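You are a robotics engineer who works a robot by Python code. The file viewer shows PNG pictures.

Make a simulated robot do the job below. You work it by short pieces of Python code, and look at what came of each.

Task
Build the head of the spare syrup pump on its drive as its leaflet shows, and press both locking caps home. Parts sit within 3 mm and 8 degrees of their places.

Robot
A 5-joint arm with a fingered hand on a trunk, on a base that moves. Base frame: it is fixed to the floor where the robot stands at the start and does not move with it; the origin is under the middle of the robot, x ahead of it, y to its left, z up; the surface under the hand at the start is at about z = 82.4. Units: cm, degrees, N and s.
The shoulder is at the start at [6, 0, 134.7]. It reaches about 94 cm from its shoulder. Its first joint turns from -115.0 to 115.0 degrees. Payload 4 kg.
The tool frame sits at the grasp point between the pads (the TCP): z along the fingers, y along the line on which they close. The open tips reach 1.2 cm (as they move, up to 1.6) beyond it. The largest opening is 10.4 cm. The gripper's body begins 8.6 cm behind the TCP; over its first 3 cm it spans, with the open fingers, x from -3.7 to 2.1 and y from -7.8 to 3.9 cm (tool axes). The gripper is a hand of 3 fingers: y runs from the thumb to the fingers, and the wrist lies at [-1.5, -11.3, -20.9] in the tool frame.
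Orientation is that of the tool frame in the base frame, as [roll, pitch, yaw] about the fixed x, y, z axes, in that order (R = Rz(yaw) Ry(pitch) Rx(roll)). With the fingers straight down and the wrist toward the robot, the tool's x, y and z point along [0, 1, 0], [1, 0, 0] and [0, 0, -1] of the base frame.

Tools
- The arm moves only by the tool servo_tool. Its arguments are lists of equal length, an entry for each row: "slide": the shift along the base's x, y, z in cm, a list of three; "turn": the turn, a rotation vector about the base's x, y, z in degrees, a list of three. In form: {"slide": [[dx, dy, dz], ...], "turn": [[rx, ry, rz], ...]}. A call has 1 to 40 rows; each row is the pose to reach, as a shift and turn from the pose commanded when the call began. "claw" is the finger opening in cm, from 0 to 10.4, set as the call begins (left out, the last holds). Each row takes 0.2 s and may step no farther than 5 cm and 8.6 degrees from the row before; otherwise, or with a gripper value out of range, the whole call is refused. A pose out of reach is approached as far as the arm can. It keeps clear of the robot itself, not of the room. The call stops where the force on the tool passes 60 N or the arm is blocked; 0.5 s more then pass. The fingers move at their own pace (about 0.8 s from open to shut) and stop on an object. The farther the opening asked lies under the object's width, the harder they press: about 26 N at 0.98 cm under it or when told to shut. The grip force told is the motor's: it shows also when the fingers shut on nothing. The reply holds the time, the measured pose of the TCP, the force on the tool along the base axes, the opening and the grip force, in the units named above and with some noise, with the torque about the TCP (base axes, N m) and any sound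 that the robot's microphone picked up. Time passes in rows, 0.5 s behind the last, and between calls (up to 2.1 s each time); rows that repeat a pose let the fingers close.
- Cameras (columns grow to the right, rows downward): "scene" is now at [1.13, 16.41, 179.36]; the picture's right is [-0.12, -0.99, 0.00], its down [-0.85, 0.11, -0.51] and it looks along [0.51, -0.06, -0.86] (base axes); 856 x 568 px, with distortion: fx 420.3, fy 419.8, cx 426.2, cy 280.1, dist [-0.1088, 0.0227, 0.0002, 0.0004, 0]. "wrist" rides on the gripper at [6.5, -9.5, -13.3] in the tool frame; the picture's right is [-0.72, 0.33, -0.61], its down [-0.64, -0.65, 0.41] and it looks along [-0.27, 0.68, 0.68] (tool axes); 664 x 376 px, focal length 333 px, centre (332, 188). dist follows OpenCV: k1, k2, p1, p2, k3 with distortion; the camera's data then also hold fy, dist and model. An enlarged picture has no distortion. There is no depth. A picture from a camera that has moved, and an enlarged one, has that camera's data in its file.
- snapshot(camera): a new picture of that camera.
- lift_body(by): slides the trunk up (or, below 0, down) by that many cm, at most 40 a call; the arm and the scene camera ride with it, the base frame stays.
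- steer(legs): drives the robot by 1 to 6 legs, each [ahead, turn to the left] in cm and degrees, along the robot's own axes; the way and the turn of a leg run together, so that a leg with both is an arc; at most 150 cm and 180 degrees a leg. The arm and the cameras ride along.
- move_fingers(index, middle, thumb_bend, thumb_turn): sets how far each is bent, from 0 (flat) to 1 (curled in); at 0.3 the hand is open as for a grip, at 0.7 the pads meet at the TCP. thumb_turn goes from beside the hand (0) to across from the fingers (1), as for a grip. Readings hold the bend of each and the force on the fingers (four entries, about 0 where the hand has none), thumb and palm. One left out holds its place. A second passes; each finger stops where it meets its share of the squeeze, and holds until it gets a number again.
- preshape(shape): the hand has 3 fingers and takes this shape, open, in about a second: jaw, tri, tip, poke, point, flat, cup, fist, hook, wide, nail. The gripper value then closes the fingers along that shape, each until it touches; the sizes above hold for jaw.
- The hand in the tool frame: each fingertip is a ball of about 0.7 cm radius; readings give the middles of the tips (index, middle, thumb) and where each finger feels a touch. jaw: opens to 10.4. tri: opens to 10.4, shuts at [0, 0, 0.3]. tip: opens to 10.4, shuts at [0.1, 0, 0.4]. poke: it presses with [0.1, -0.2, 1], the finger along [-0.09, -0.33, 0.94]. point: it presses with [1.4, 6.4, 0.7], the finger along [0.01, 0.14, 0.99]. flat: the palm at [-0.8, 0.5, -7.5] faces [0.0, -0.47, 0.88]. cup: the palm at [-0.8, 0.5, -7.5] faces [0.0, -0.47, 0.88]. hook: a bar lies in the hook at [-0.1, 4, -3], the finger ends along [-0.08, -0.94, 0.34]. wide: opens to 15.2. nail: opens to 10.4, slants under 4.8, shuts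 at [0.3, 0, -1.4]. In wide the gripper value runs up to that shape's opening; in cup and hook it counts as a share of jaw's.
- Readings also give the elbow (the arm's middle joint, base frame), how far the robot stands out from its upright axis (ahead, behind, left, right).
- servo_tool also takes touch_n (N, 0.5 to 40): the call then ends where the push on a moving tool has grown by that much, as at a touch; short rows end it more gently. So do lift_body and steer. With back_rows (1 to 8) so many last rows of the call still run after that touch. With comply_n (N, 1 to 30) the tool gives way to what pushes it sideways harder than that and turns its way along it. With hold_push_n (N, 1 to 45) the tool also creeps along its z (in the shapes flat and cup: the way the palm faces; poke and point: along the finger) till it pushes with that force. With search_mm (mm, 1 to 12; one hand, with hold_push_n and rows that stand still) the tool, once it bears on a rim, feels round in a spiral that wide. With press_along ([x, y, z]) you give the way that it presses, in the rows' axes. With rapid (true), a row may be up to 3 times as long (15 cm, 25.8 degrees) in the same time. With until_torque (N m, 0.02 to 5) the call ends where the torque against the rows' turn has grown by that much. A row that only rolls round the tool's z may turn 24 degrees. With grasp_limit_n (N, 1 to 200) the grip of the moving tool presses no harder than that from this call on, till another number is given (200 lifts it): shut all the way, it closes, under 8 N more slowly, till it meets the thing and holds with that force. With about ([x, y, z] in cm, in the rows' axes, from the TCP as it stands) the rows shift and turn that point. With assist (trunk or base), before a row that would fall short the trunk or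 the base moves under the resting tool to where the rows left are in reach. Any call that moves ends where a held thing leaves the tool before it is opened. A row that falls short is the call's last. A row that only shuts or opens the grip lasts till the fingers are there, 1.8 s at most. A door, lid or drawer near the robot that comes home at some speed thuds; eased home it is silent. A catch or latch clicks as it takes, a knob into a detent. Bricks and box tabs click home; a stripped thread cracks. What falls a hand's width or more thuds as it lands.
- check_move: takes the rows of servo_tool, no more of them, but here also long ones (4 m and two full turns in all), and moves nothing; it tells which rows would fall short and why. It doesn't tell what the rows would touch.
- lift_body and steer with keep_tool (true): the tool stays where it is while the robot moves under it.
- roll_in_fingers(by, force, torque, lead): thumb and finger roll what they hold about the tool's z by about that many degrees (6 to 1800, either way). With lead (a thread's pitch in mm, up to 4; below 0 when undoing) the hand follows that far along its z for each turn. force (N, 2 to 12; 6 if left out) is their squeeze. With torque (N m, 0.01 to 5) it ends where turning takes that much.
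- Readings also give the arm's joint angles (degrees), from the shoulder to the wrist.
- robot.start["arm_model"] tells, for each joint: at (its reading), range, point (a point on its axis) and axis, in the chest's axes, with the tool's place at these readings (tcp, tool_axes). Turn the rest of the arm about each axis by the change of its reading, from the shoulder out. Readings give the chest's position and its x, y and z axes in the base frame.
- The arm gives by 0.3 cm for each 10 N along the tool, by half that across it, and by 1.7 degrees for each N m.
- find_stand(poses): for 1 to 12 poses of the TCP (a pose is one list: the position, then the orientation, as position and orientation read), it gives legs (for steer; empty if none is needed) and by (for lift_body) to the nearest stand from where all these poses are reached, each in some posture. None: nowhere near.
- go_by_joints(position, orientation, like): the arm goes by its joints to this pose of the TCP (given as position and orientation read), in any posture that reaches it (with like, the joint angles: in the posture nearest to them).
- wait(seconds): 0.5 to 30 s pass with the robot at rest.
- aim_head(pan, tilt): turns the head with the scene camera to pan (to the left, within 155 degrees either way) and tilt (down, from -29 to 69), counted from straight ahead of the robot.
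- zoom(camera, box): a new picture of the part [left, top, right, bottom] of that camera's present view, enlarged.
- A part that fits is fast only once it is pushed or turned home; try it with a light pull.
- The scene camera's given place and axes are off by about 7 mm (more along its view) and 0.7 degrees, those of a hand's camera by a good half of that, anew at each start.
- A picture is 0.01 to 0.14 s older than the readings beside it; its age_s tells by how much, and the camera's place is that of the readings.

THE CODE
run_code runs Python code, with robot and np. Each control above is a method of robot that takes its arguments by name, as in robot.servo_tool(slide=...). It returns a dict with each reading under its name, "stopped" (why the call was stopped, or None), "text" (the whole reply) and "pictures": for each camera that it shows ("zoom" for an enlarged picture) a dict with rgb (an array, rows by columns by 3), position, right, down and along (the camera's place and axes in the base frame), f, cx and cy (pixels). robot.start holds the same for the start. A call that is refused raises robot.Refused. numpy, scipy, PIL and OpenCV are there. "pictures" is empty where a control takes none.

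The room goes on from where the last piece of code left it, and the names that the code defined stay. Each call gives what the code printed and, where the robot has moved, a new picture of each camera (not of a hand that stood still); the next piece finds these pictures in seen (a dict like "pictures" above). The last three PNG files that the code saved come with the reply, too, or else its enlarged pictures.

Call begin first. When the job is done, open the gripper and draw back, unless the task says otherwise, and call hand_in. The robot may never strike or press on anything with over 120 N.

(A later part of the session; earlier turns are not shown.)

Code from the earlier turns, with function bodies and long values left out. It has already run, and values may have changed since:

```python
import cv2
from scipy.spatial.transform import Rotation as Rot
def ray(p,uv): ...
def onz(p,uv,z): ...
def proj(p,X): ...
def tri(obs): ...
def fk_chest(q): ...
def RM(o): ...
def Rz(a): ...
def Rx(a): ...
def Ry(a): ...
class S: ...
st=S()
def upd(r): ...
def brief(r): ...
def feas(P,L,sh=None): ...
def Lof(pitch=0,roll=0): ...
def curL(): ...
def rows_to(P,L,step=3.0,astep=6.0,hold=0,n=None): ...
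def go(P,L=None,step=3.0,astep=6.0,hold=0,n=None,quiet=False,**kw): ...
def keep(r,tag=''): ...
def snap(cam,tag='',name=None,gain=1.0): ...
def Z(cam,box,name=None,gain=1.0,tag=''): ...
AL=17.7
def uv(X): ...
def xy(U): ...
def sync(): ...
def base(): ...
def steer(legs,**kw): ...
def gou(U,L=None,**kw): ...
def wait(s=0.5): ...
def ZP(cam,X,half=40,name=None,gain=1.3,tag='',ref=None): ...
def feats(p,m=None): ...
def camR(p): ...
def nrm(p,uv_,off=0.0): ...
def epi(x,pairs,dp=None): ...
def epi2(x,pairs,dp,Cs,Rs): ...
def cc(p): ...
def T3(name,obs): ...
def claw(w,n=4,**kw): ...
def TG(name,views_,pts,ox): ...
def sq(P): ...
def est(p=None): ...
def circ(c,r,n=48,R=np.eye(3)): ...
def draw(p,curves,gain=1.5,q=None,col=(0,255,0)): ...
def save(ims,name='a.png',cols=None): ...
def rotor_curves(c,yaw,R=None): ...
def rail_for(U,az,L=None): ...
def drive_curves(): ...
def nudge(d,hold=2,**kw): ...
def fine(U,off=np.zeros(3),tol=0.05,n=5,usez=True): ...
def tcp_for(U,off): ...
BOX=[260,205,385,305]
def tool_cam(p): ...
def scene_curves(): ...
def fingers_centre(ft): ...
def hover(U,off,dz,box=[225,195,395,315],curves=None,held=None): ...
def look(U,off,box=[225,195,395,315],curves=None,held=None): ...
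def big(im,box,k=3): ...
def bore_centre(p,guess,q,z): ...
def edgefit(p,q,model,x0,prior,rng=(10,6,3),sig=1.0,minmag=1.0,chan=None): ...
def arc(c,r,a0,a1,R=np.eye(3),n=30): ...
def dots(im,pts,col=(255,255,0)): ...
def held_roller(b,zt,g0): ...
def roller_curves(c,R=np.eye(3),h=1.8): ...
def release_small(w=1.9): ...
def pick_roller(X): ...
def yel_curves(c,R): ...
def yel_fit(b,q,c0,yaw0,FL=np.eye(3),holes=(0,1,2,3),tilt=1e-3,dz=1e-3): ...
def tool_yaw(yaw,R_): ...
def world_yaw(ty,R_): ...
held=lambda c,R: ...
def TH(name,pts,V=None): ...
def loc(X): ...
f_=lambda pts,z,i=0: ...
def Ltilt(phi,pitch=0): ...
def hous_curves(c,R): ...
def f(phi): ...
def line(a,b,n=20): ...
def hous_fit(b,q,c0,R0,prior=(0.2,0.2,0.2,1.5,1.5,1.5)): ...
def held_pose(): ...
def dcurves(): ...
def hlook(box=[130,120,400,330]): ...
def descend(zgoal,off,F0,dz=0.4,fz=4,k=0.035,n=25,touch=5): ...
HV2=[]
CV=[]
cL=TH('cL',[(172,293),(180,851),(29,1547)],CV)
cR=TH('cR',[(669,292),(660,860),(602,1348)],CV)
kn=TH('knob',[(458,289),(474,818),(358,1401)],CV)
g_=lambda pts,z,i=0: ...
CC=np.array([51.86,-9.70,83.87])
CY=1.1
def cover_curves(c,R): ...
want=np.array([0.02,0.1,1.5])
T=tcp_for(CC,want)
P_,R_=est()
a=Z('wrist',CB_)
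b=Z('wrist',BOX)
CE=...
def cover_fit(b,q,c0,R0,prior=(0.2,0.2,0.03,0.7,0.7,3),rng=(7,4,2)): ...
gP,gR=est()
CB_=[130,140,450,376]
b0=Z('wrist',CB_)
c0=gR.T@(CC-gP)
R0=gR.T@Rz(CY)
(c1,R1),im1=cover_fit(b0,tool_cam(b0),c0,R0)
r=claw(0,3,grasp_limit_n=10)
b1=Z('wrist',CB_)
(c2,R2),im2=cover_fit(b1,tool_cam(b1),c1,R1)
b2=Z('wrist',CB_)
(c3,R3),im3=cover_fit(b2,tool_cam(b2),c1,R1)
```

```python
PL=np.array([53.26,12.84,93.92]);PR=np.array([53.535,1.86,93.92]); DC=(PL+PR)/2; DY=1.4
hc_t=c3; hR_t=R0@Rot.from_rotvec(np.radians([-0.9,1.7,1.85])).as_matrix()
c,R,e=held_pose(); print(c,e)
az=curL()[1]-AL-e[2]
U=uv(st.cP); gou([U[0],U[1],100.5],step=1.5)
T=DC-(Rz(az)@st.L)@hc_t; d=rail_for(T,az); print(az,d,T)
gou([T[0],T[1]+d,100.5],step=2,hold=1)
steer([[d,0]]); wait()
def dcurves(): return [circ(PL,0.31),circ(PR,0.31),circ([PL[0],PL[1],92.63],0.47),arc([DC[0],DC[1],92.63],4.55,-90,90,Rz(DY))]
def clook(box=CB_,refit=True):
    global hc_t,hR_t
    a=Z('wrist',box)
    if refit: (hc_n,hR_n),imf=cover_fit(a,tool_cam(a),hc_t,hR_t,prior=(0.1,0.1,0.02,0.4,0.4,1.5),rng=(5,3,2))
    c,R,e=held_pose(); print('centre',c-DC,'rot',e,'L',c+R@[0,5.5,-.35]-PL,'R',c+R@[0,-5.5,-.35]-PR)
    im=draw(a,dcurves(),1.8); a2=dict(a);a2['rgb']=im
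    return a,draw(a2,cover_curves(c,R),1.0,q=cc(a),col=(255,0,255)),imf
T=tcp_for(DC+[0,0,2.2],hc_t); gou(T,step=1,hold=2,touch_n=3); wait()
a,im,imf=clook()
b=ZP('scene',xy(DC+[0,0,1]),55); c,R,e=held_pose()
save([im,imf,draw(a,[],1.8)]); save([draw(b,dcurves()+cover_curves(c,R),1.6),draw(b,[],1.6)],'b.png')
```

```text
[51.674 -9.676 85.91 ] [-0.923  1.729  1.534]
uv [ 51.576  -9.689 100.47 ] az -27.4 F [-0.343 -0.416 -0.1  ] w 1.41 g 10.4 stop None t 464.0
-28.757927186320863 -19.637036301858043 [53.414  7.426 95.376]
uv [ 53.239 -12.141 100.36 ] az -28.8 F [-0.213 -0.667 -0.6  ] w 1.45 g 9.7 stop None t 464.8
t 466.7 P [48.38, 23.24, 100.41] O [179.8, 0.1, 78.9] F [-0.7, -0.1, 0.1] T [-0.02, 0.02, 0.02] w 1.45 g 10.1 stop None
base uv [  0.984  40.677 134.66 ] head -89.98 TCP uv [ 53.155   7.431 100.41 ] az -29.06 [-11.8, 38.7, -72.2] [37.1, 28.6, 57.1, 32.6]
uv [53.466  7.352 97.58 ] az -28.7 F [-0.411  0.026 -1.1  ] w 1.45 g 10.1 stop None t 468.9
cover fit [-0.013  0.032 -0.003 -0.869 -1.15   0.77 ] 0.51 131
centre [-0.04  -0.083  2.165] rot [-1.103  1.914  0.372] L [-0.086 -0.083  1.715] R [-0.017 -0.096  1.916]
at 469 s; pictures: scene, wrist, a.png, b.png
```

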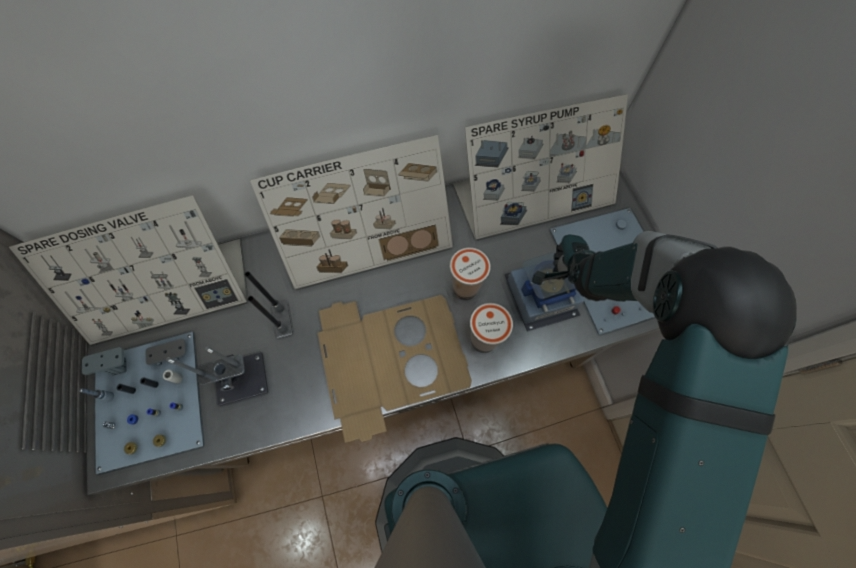

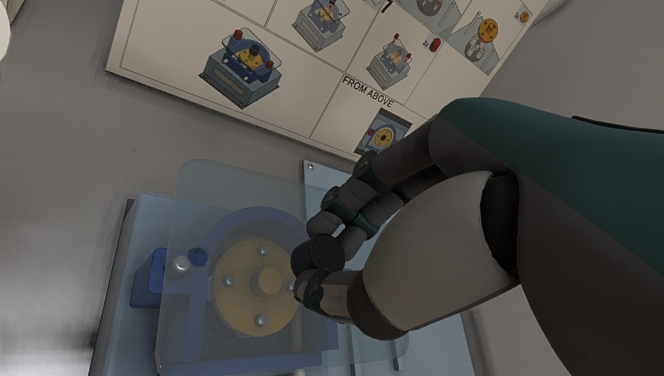

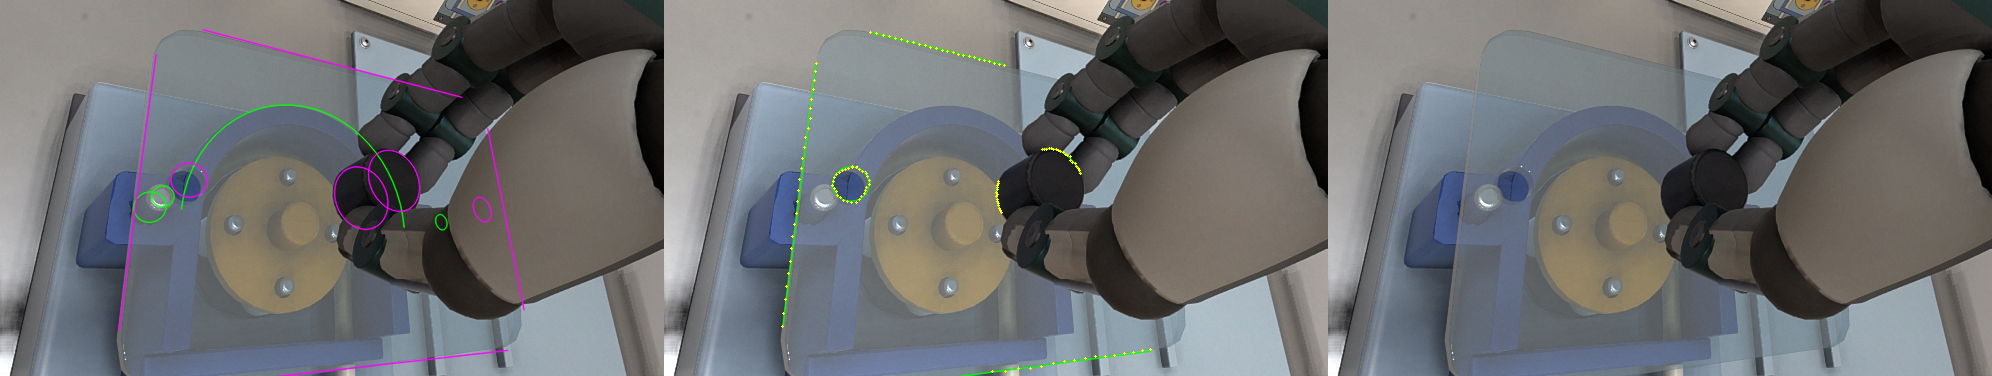

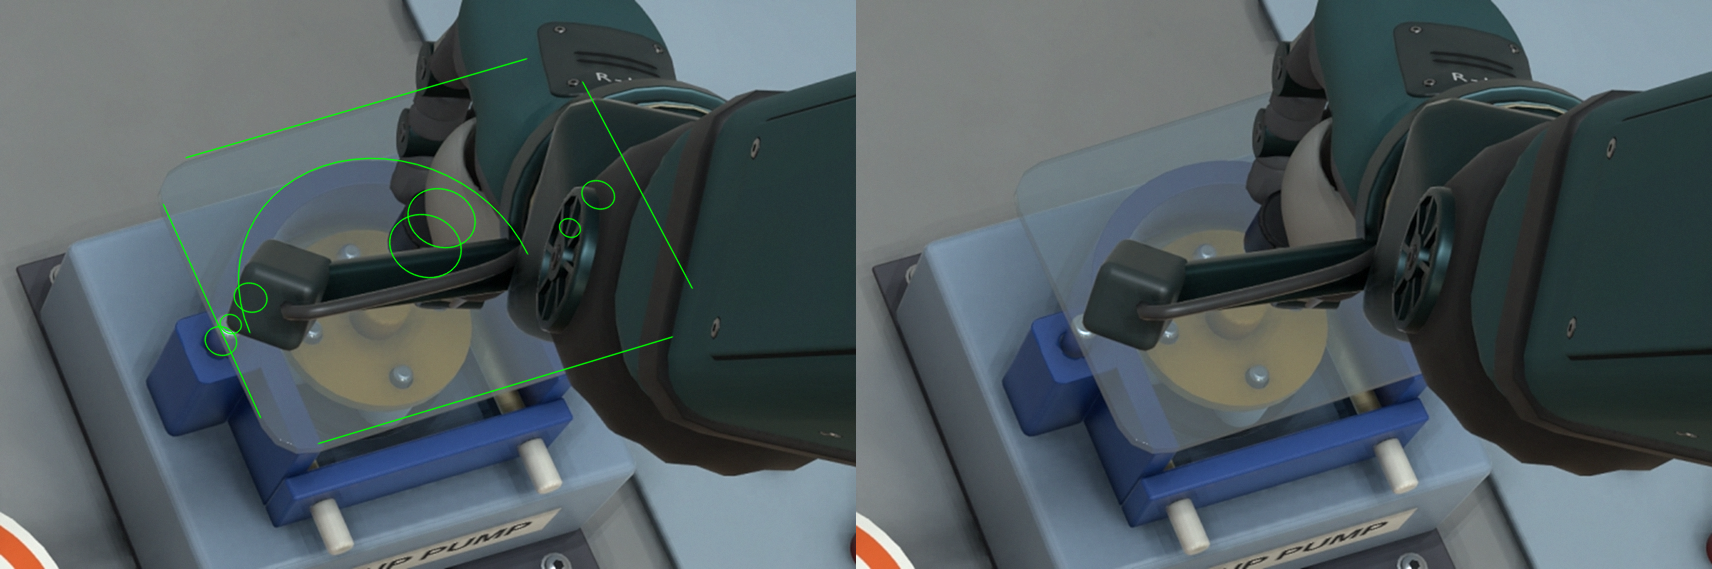

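```python
def refit(n=2):
    global hc_t,hR_t
    xs=[]
    for i in range(n):
        a=Z('wrist',CB_)
        (c_,R_),imf=cover_fit(a,tool_cam(a),hc_t,hR_t,prior=(0.1,0.1,0.02,0.2,0.2,2),rng=(6,3,2)); xs.append((c_,R_))
    hc_t=np.mean([x[0] for x in xs],0); hR_t=Rot.from_matrix([x[1] for x in xs]).mean().as_matrix()
refit()
c,R,e=held_pose(); print(c-DC,e)
phi=-e[2]/1.33; st_L=st.L; LC=Ltilt(phi)[0]; st.L=LC; T=tcp_for(DC+[0.0,0.07,0.85],hc_t); st.L=st_L
gou(T,LC,step=0.5,hold=2,touch_n=3); wait()
refit(1)
a,im,imf=clook()
z=Z('wrist',[150,215,260,290]); c,R,e=held_pose()
save([im,imf,draw(z,dcurves()+cover_curves(c,R)+[circ(c+R@[0,5.5,-.35],0.47,R=R)],1.8)])
```

```text
cover fit [-0.014  0.037 -0.009 -0.15  -0.982  0.985] 0.42 131
cover fit [-0.013  0.037 -0.003 -0.796 -1.086  0.758] 0.48 131
[-0.054 -0.046  2.159] [-1.532  0.876  1.261]
uv [53.415  7.39  96.08 ] az -28.8 F [ 0.918 -0.083 -0.8  ] w 1.46 g 10.2 stop None t 470.6
cover fit [ 0.027 -0.009  0.004 -0.174 -0.604 -0.636] 0.5 133
cover fit [ 0.004 -0.008 -0.003 -0.284 -0.111 -0.064] 0.46 133
centre [0.053 0.05  0.739] rot [-0.574  0.028 -0.699] L [0.123 0.056 0.334] R [-0.017  0.037  0.444]
at 471 s; pictures: scene, wrist, a.png
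```

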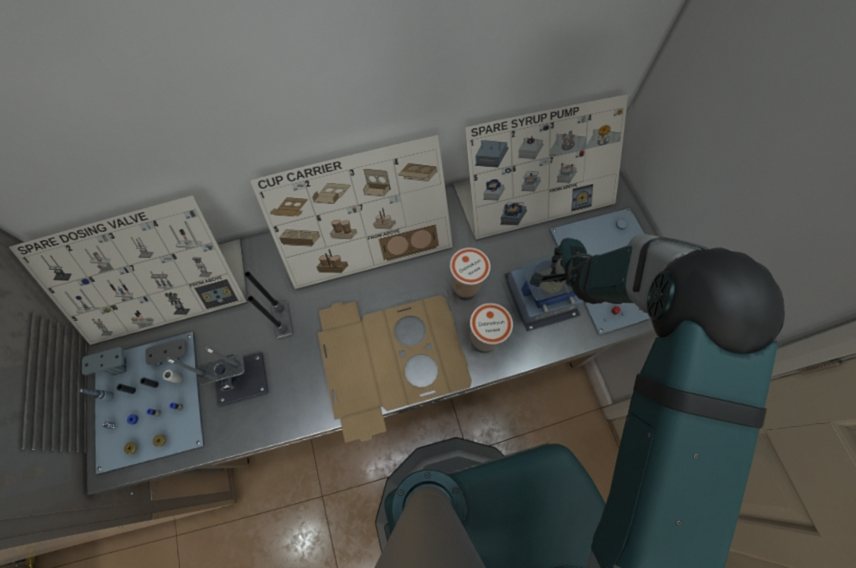

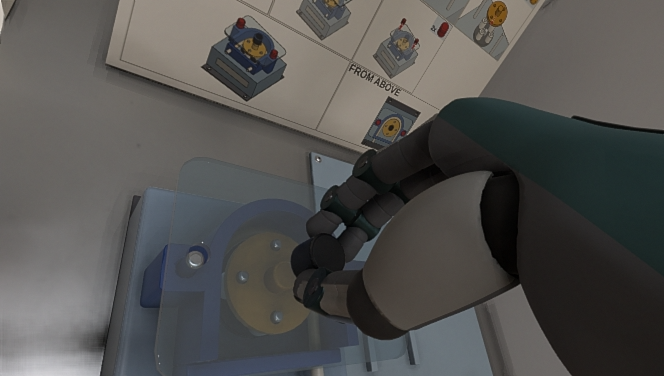

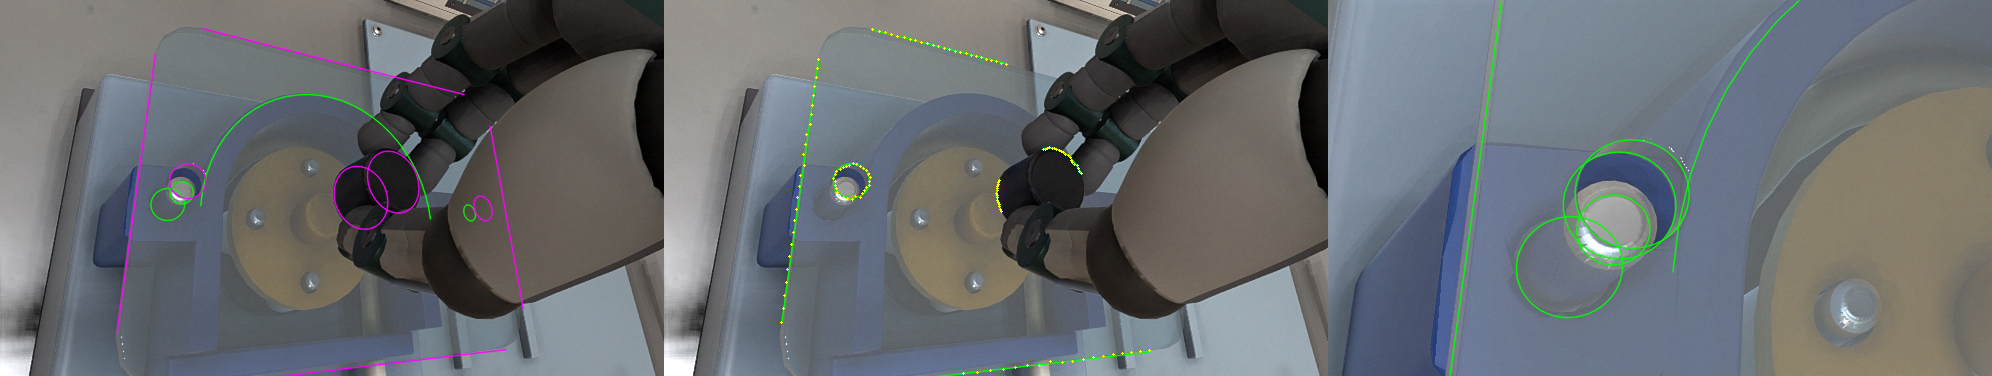

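```python
phi=phi+0.35
go(st.cP+xy([-0.05,-0.04,0]),Ltilt(phi)[0],hold=2,quiet=True)
r=nudge([0,0,-1.5],step=0.08,hold=0,touch_n=2.5); brief(r); wait()
a,im,imf=clook(); print(st.r['mean force'],st.r['ft_torque'],st.r['finger forces'])
z=Z('wrist',[150,215,260,290])
save([im,draw(a,[],1.8),draw(z,[],1.8)])
```

```text
t 475.9 P [48.77, 23.1, 94.69] O [-180.0, -0.6, 78.0] F [-1.5, -0.1, -0.4] T [-0.02, 0.01, -0.02] w 1.42 g 9.7 stop None
cover fit [-0.008 -0.008 -0.005  0.006  0.092 -0.246] 0.51 132
centre [ 0.1   -0.117 -0.679] rot [-1.061  0.154 -0.242] L [ 0.126 -0.116 -1.13 ] R [ 0.073 -0.131 -0.927]
[-0.78, 0.68, -0.97] [0.0, 0.04, -0.02] [6.0, 3.9, 0.0, 0.1, 9.6, 0.1]
at 476 s; pictures: scene, wrist, a.png
```

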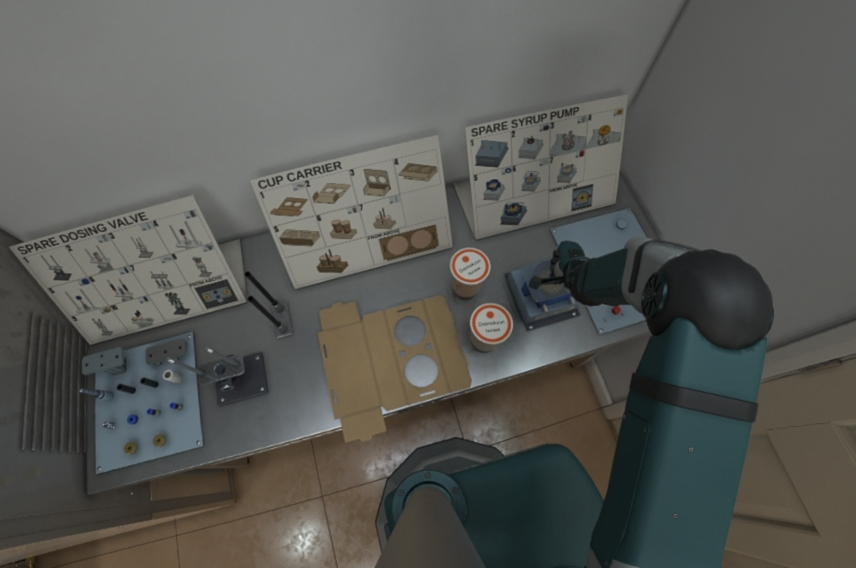

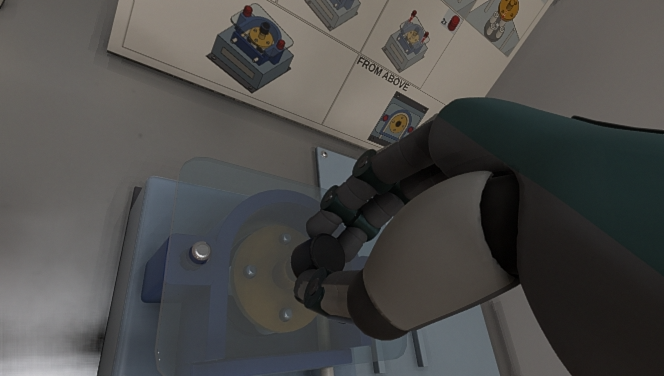

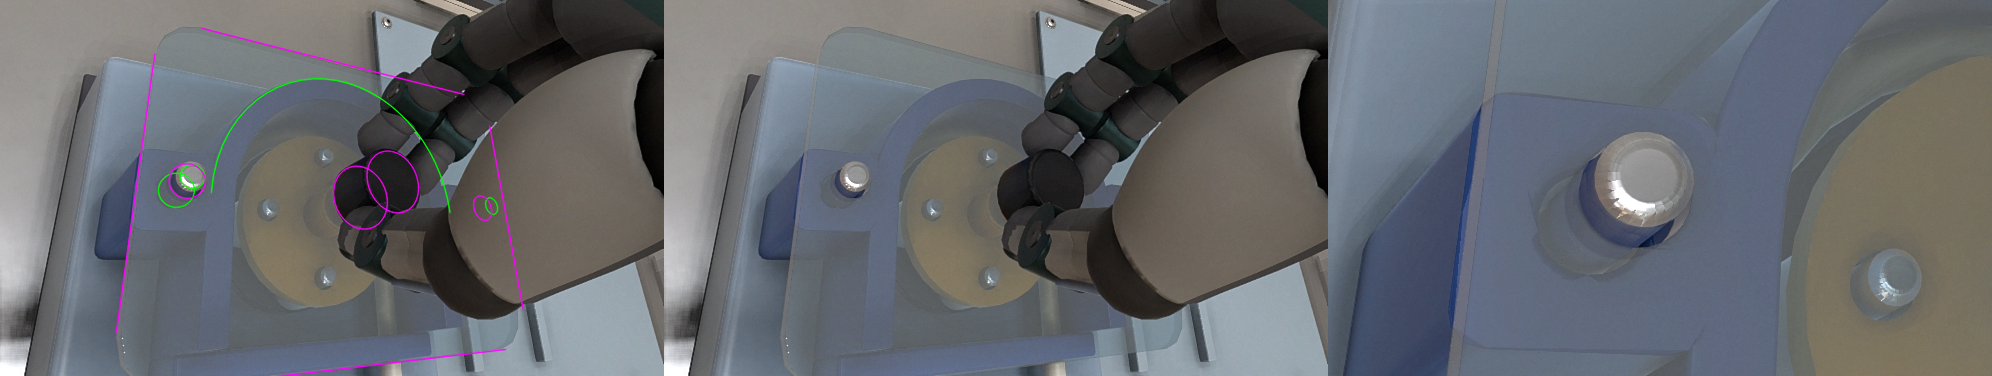

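```python
r=nudge([-0.03,0.03,-0.8],step=0.08,hold=0,touch_n=2.5); brief(r); print(held_pose()[0])
r=claw(3.0,4); brief(r)
nudge([0,0,3],step=0.7,hold=0); U=uv(st.cP); gou([U[0],U[1],102],Lof(0,0))
CV2=[]
for U,pi,ro in [([52,1,105],-8,0),([43,5,102],15,8),([46,-1,101],10,15)]:
    gou(U,Lof(pi,ro),hold=2); wait()
    CV2.append(ZP('wrist',xy([52.6,7.3,92]),175))
gou([50,3,103],Lof(0,0))
save([cv2.resize(draw(p,[],1.7),None,fx=1.5,fy=1.5,interpolation=cv2.INTER_CUBIC) for p in CV2],cols=1)
save([draw(p,cover_curves(np.array([DC[0],DC[1],92.98]),Rz(DY))+dcurves()[:2],1.7) for p in CV2],'b.png')
```

```text
t 478.7 P [48.7, 23.13, 94.27] O [179.9, -0.6, 78.0] F [-0.2, 2.3, 1.7] T [0.0, 0.0, -0.02] w 1.42 g 10.0 stop stopped in row 9: the force on the tool changed by as much as was asked; the commanded pose now lies on the row's line, as far along as the tool got
[53.465  7.23  92.887]
t 480.2 P [48.76, 23.12, 94.32] O [179.9, -0.5, 78.0] F [0.1, 0.7, 0.2] T [0.01, 0.0, 0.03] w 2.96 g 0.0 stop None
uv [ 53.249   7.296 102.12 ] az -28.9 F [ 0.259 -0.503 -0.4  ] w 2.96 g 0.0 stop None t 482.4
uv [ 52.117   1.118 104.98 ] az -34.4 F [ 0.004 -0.316  0.4  ] w 2.96 g 0.1 stop None t 483.5
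uv [ 42.915   5.241 102.19 ] az -37.0 F [ 0.511 -0.373  0.   ] w 2.96 g 0.0 stop None t 485.6
uv [ 45.828  -0.728 101.03 ] az -40.4 F [ 0.065 -0.126 -0.1  ] w 2.96 g 0.0 stop None t 487.2
uv [ 49.914   3.196 103.07 ] az -34.0 F [0.343 0.416 0.1  ] w 2.96 g 0.1 stop None t 488.9
at 489 s; pictures: scene, wrist, a.png, b.png
```

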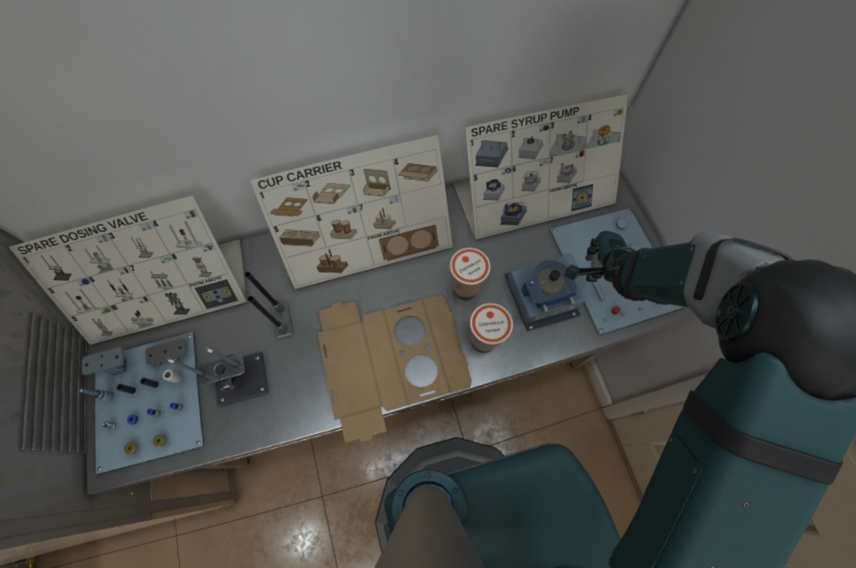

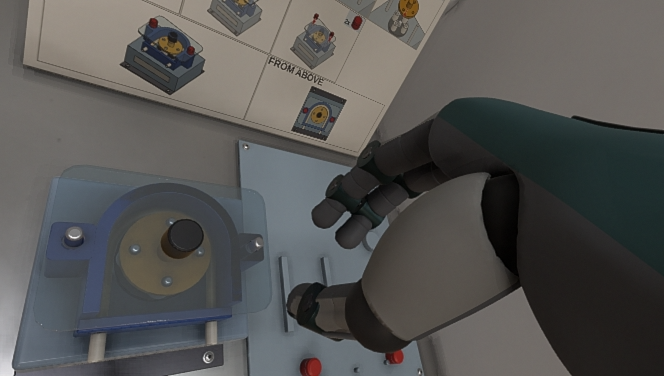

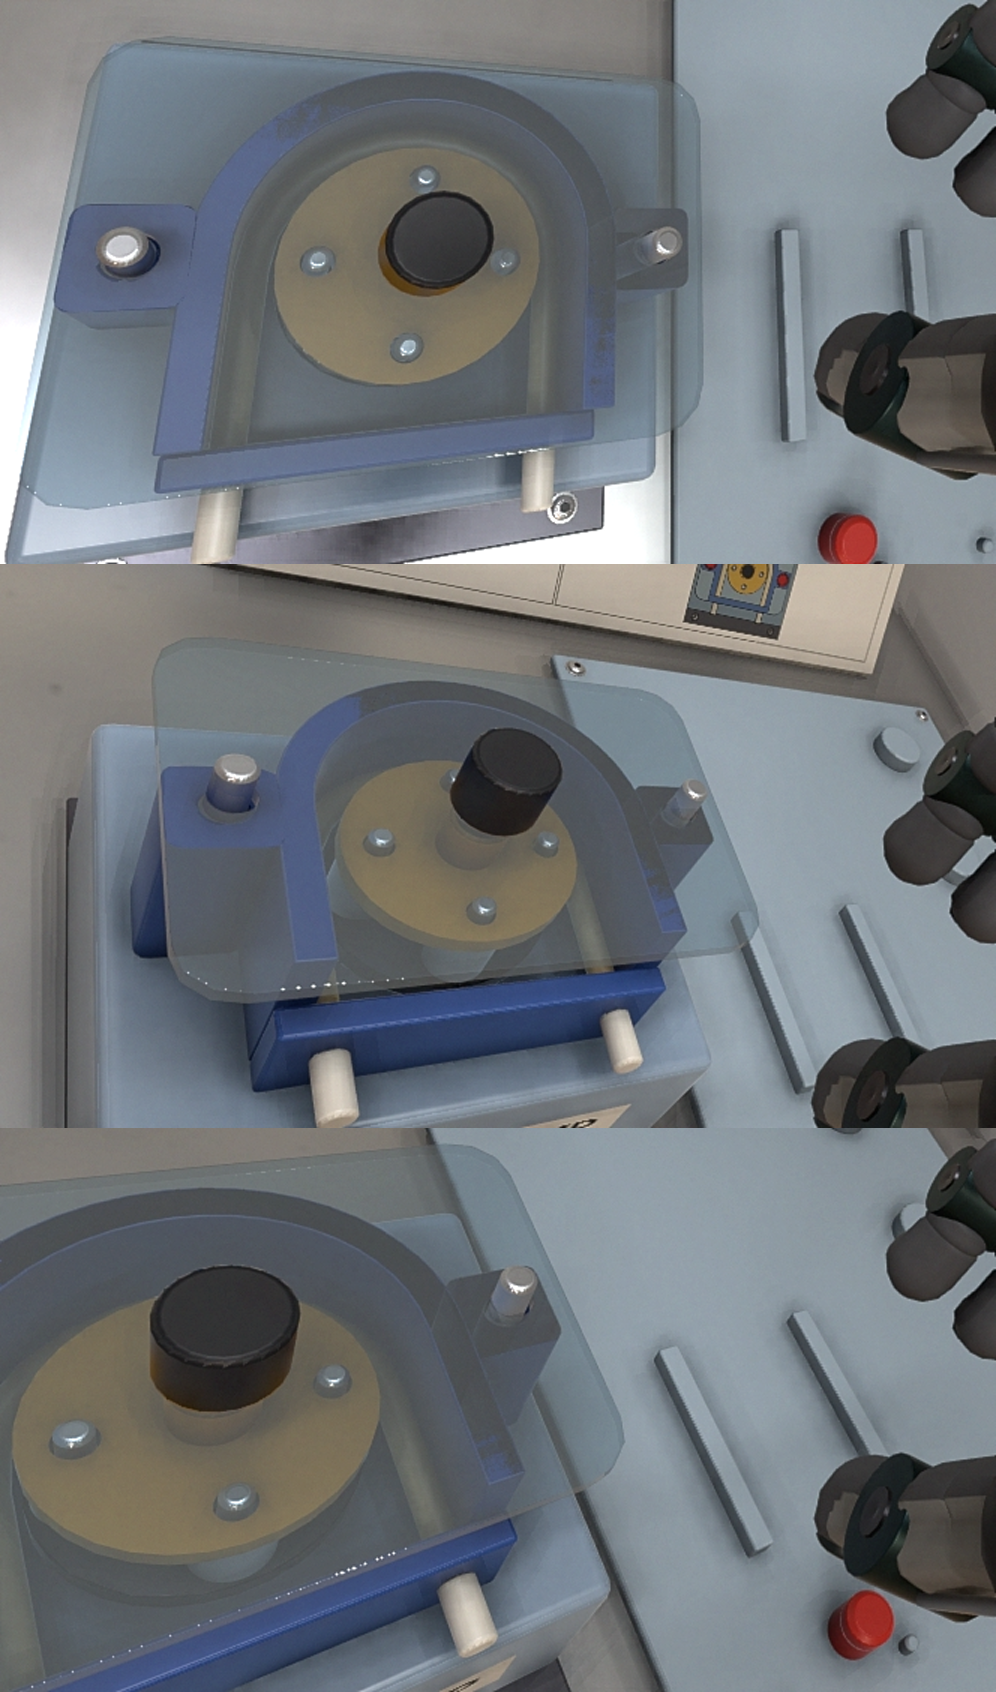

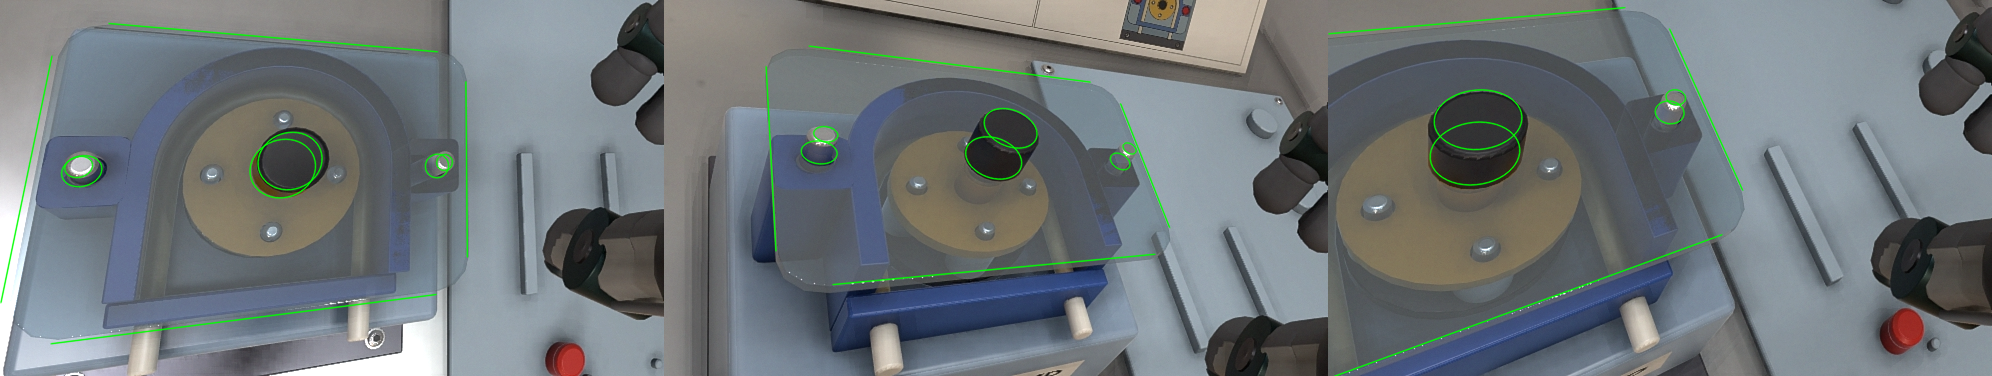

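```python
gou([50,12,105]); steer([[16,0]]); gou([48,4,105]); steer([[14,0]])
KA=[];KB=[]
gou([44,-14,100],claw=2.6)
for U,pi,ro in [([44,-13,91],0,0),([37.5,-11,91.5],18,0)]:
    gou(U,Lof(pi,ro),hold=2); wait(); KA.append(ZP('wrist',xy([44.1,-8.7,83.5]),70))
for U,pi,ro in [([44,-23.5,90],-5,0),([37.5,-21.5,90],18,0)]:
    gou(U,Lof(pi,ro),hold=2); wait(); KB.append(ZP('wrist',xy([43.7,-21.5,83.5]),60))
gou([42,-15,93],Lof(0,0))
save([draw(p,[],1.7) for t in zip(KA,KB) for p in t],cols=2)
```

```text
uv [ 49.737  12.112 104.96 ] az -26.1 F [-0.195  0.377 -1.3  ] w 2.96 g 0.1 stop None t 490.2
t 491.9 P [48.79, 11.32, 104.75] O [179.9, 0.1, 81.7] F [-0.2, -0.1, 0.6] T [0.03, 0.01, 0.01] w 2.96 g 0.1 stop None
base uv [  0.839  24.337 134.74 ] head -89.88 TCP uv [ 49.922  -4.05  104.75 ] az -26.11 [-6.28, 23.7, -72.2] [32.8, 28.6, 54.4, 32.6]
uv [ 48.039   4.193 104.94 ] az -18.5 F [0.091 0.286 0.5  ] w 2.96 g 0.2 stop None t 493.5
t 495.1 P [48.79, 4.95, 104.97] O [179.7, -0.1, 89.0] F [0.3, -0.3, 0.0] T [0.01, -0.01, 0.02] w 2.96 g 0.1 stop None
base uv [  0.866  10.179 134.74 ] head -89.96 TCP uv [ 47.985 -10.118 104.97 ] az -18.67 [-2.65, 10.05, -72.3] [28.6, 28.6, 52.7, 32.6]
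uv [ 43.992 -14.176 100.09 ] az -25.2 F [-0.073  0.758  0.4  ] w 2.55 g 0.1 stop None t 496.9
uv [ 43.913 -12.881  91.16 ] az -23.7 F [ 0.186  0.255 -0.6  ] w 2.52 g 0.1 stop None t 498.8
uv [ 38.638 -11.449  91.44 ] az -24.8 F [-0.438 -0.385 -0.7  ] w 2.52 g 0.1 stop None t 500.5
uv [ 44.878 -24.     90.1  ] az -34.5 F [0.026 0.411 0.9  ] w 2.52 g 0.0 stop None t 503.0
uv [ 38.435 -22.018  90.22 ] az -37.2 F [-0.572  0.182  0.9  ] w 2.52 g 0.0 stop None t 505.0
uv [ 43.011 -15.606  92.91 ] az -27.2 F [0.091 0.286 0.1  ] w 2.52 g 0.1 stop None t 506.7
at 507 s; pictures: scene, wrist, a.png
```

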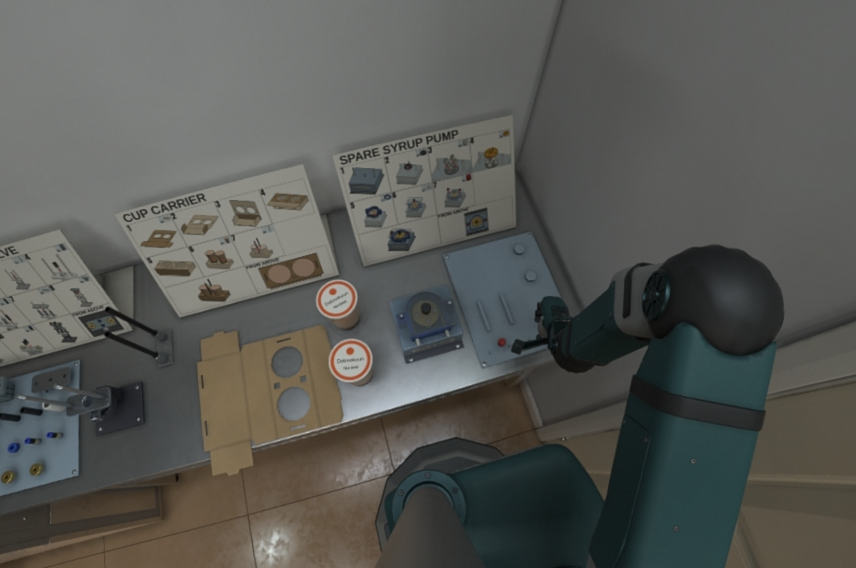

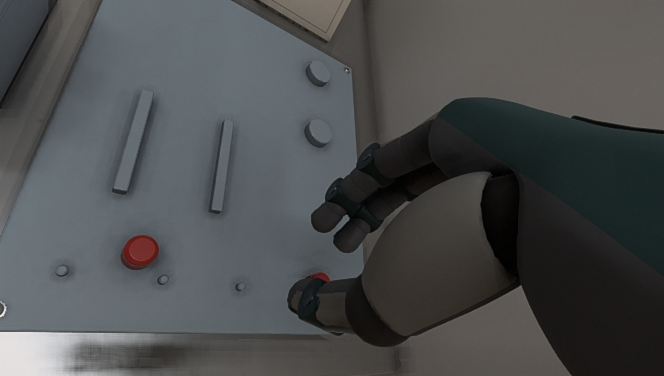

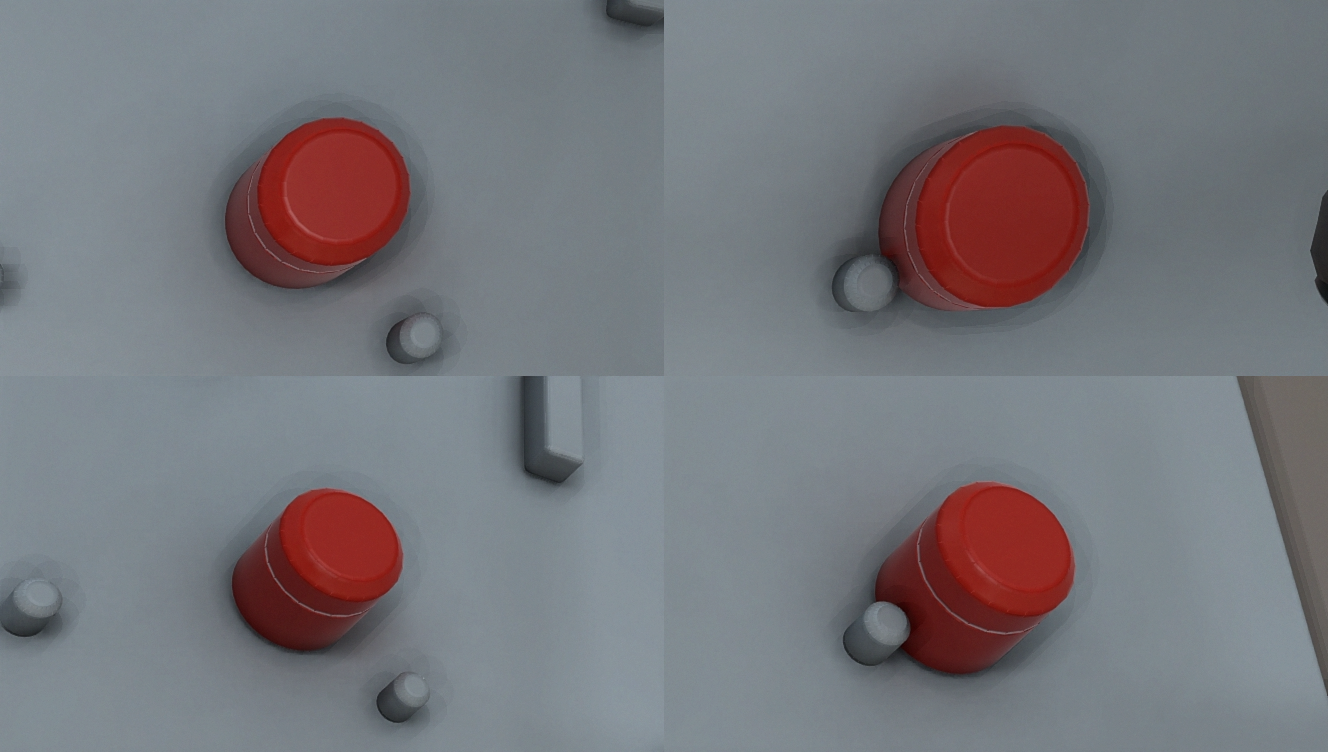

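```python
wait(); P_,R_=est(); st.cP=xy(P_); st.cR=Rz(AL)@R_
CA=TG('capA',KA,[(341,184),(339,539)],0); CB=TG('capB',KB,[(1009,213),(1015,538)],664); TG('pegB',KB,[(871,281),(887,622)],664)
def cap_curves(c,R=np.eye(3),H=1.7): return [circ(c,0.66,R=R),circ(c-R[:,2]*0.25,0.9,R=R),circ(c-R[:,2]*0.6,0.9,R=R),circ(c-R[:,2]*H,0.9,R=R)]
save([draw(p,cap_curves(c),1.7) for p,c in zip([KA[0],KB[0],KA[1],KB[1]],[CA,CB,CA,CB])],cols=2)
gou([CA[0],CA[1],89],Lof(0,0),hold=2); wait(); print(est()[0])
```

```text
capA [44.282 -8.766 84.006] [0.08 0.08]
capB [ 43.627 -21.457  84.328] [0.01 0.01]
pegB [ 43.071 -20.421  83.146] [0. 0.]
uv [44.119 -8.716 88.99 ] az -18.7 F [-0.416  0.343  0.4  ] w 2.52 g 0.1 stop None t 508.3
[44.165 -8.677 89.066]
at 509 s; pictures: scene, wrist, a.png
```

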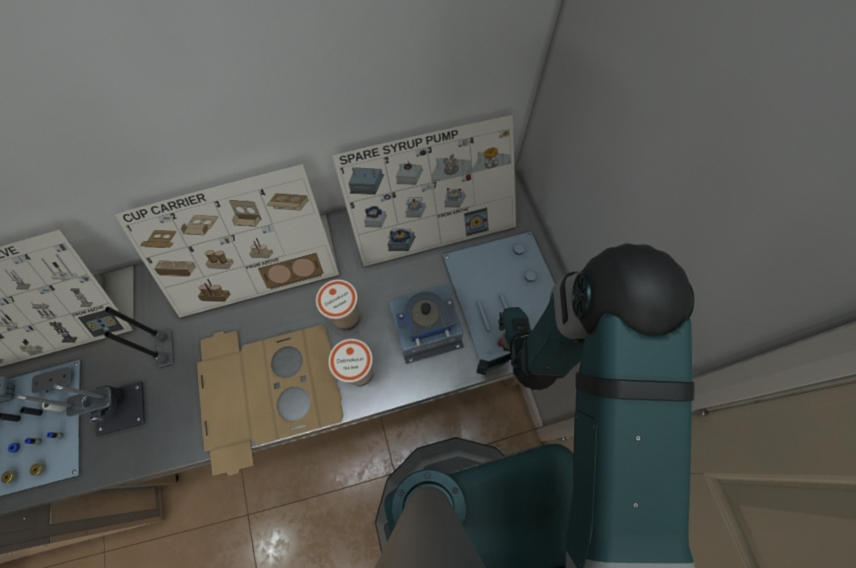

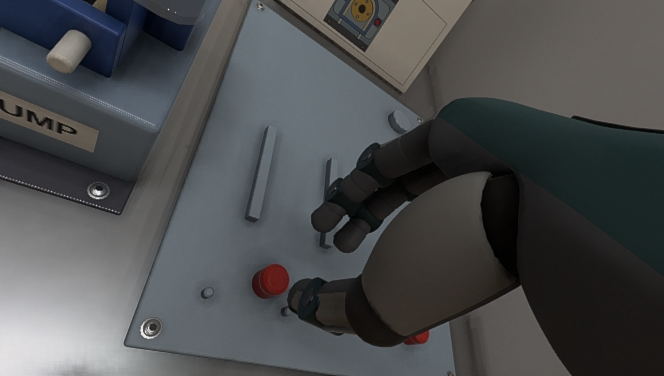

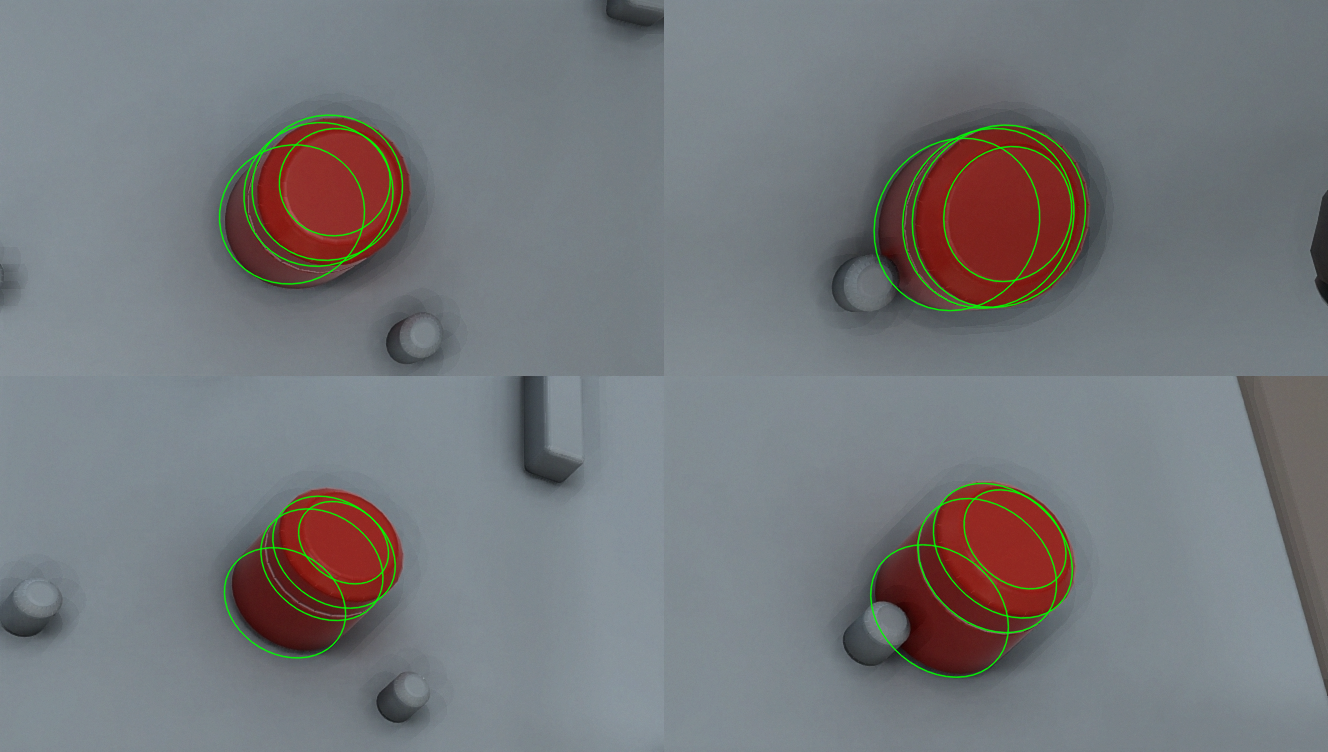

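```python
CA=np.array([44.15,-8.68,84.28]); CB=np.array([43.65,-21.47,84.28])
def cap_curves(c,R=np.eye(3),H=1.6): return [circ(c,0.66,R=R),circ(c-R[:,2]*0.22,0.9,R=R),circ(c-R[:,2]*H,0.9,R=R)]
def held_cap(b,zt,g0,tp=0.03):
    q=tool_cam(b)
    def model(x):
        c=np.array([x[0],x[1],zt]); ax=np.array([x[2]/1.6,x[3]/1.6,1]); R=Rot.align_vectors([ax/np.linalg.norm(ax)],[[0,0,1]])[0].as_matrix()
        return [(arc(c+ax*0.22,0.9,70,170,R),0),(arc(c+ax*1.58,0.9,-35,35,R),0),(np.linspace(c+ax*0.9+R@[0.9*np.cos(0.6),0.9*np.sin(0.6),0],c+ax*1.5+R@[0.9*np.cos(0.6),0.9*np.sin(0.6),0],8),0)]
    x,tg,e=edgefit(b,q,model,[g0[0],g0[1],0,0],[0.1,0.1,tp,tp],rng=(14,6,3),chan=(1,-.5,-.5))
    c=np.array([x[0],x[1],zt])
    im=dots(draw(b,[c for c,_ in model(x)]+[circ(c,0.66)],2.0,q=q),tg)
    print('cap fit',x,'res',round(e,2),len(tg))
    return x,im
def pick_cap(X,want,lim=8):
    T=tcp_for(X,want)
    gou(T+[0,0,2.2],step=2,hold=2,claw=2.5); wait()
    P_,R_=est(); e=T+[0,0,2.2]-P_; print('corr',e); nudge(e)
    r=nudge([0,0,-2.2],step=0.5,touch_n=3); wait()
    if r['stopped']: print(r['stopped']); return None
    P_,R_=est(); g=R_.T@(X-P_); zt=(g[2]+want[2])/2
    b=Z('wrist',BOX); x,im1=held_cap(b,zt,g,0.003)
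    d=np.array([x[0]-want[0],x[1]-want[1],0]); print('centre',g,d)
    if np.linalg.norm(d)>0.4: save([im1]); return None
    if np.linalg.norm(d)>0.05: nudge(R_@d); wait()
    r=claw(0,3,grasp_limit_n=lim); wait(); print(st.r['mean force'])
    nudge([0,0,3],step=0.6); r=wait(); fc=fingers_centre(r['fingertips']); print(r['gripper_width'],r['fingertips'],r['finger forces'],fc)
    b2=Z('wrist',BOX); x,im2=held_cap(b2,zt,fc[0])
    return zt,x,[big(i,(180,70,440,290)) for i in (im1,im2)]
out=pick_cap(CA,np.array([0,0.1,-0.23]))
save(out[2])
```

```text
uv [44.05  -8.568 86.22 ] az -18.6 F [ 0.13  -0.251  0.8  ] w 2.44 g 0.1 stop None t 509.7
corr [ 0.073 -0.168  0.012]
cap fit [-0.066  0.154 -0.    -0.   ] res 0.5 68
centre [ 0.003  0.045 -0.027] [-0.066  0.054  0.   ]
[0.1, 0.24, -0.09]
0.85 [[0.93, 1.27, 0.51], [-0.88, 1.13, 0.4], [0.0, -1.25, 0.32]] [5.3, 3.3, 0.1, 0.0, 7.8, 0.0] (array([0.107, 0.142]), np.float64(1.3962775475044518))
cap fit [ 0.046  0.16  -0.017 -0.06 ] res 0.81 68
at 518 s; pictures: scene, wrist, a.png
```

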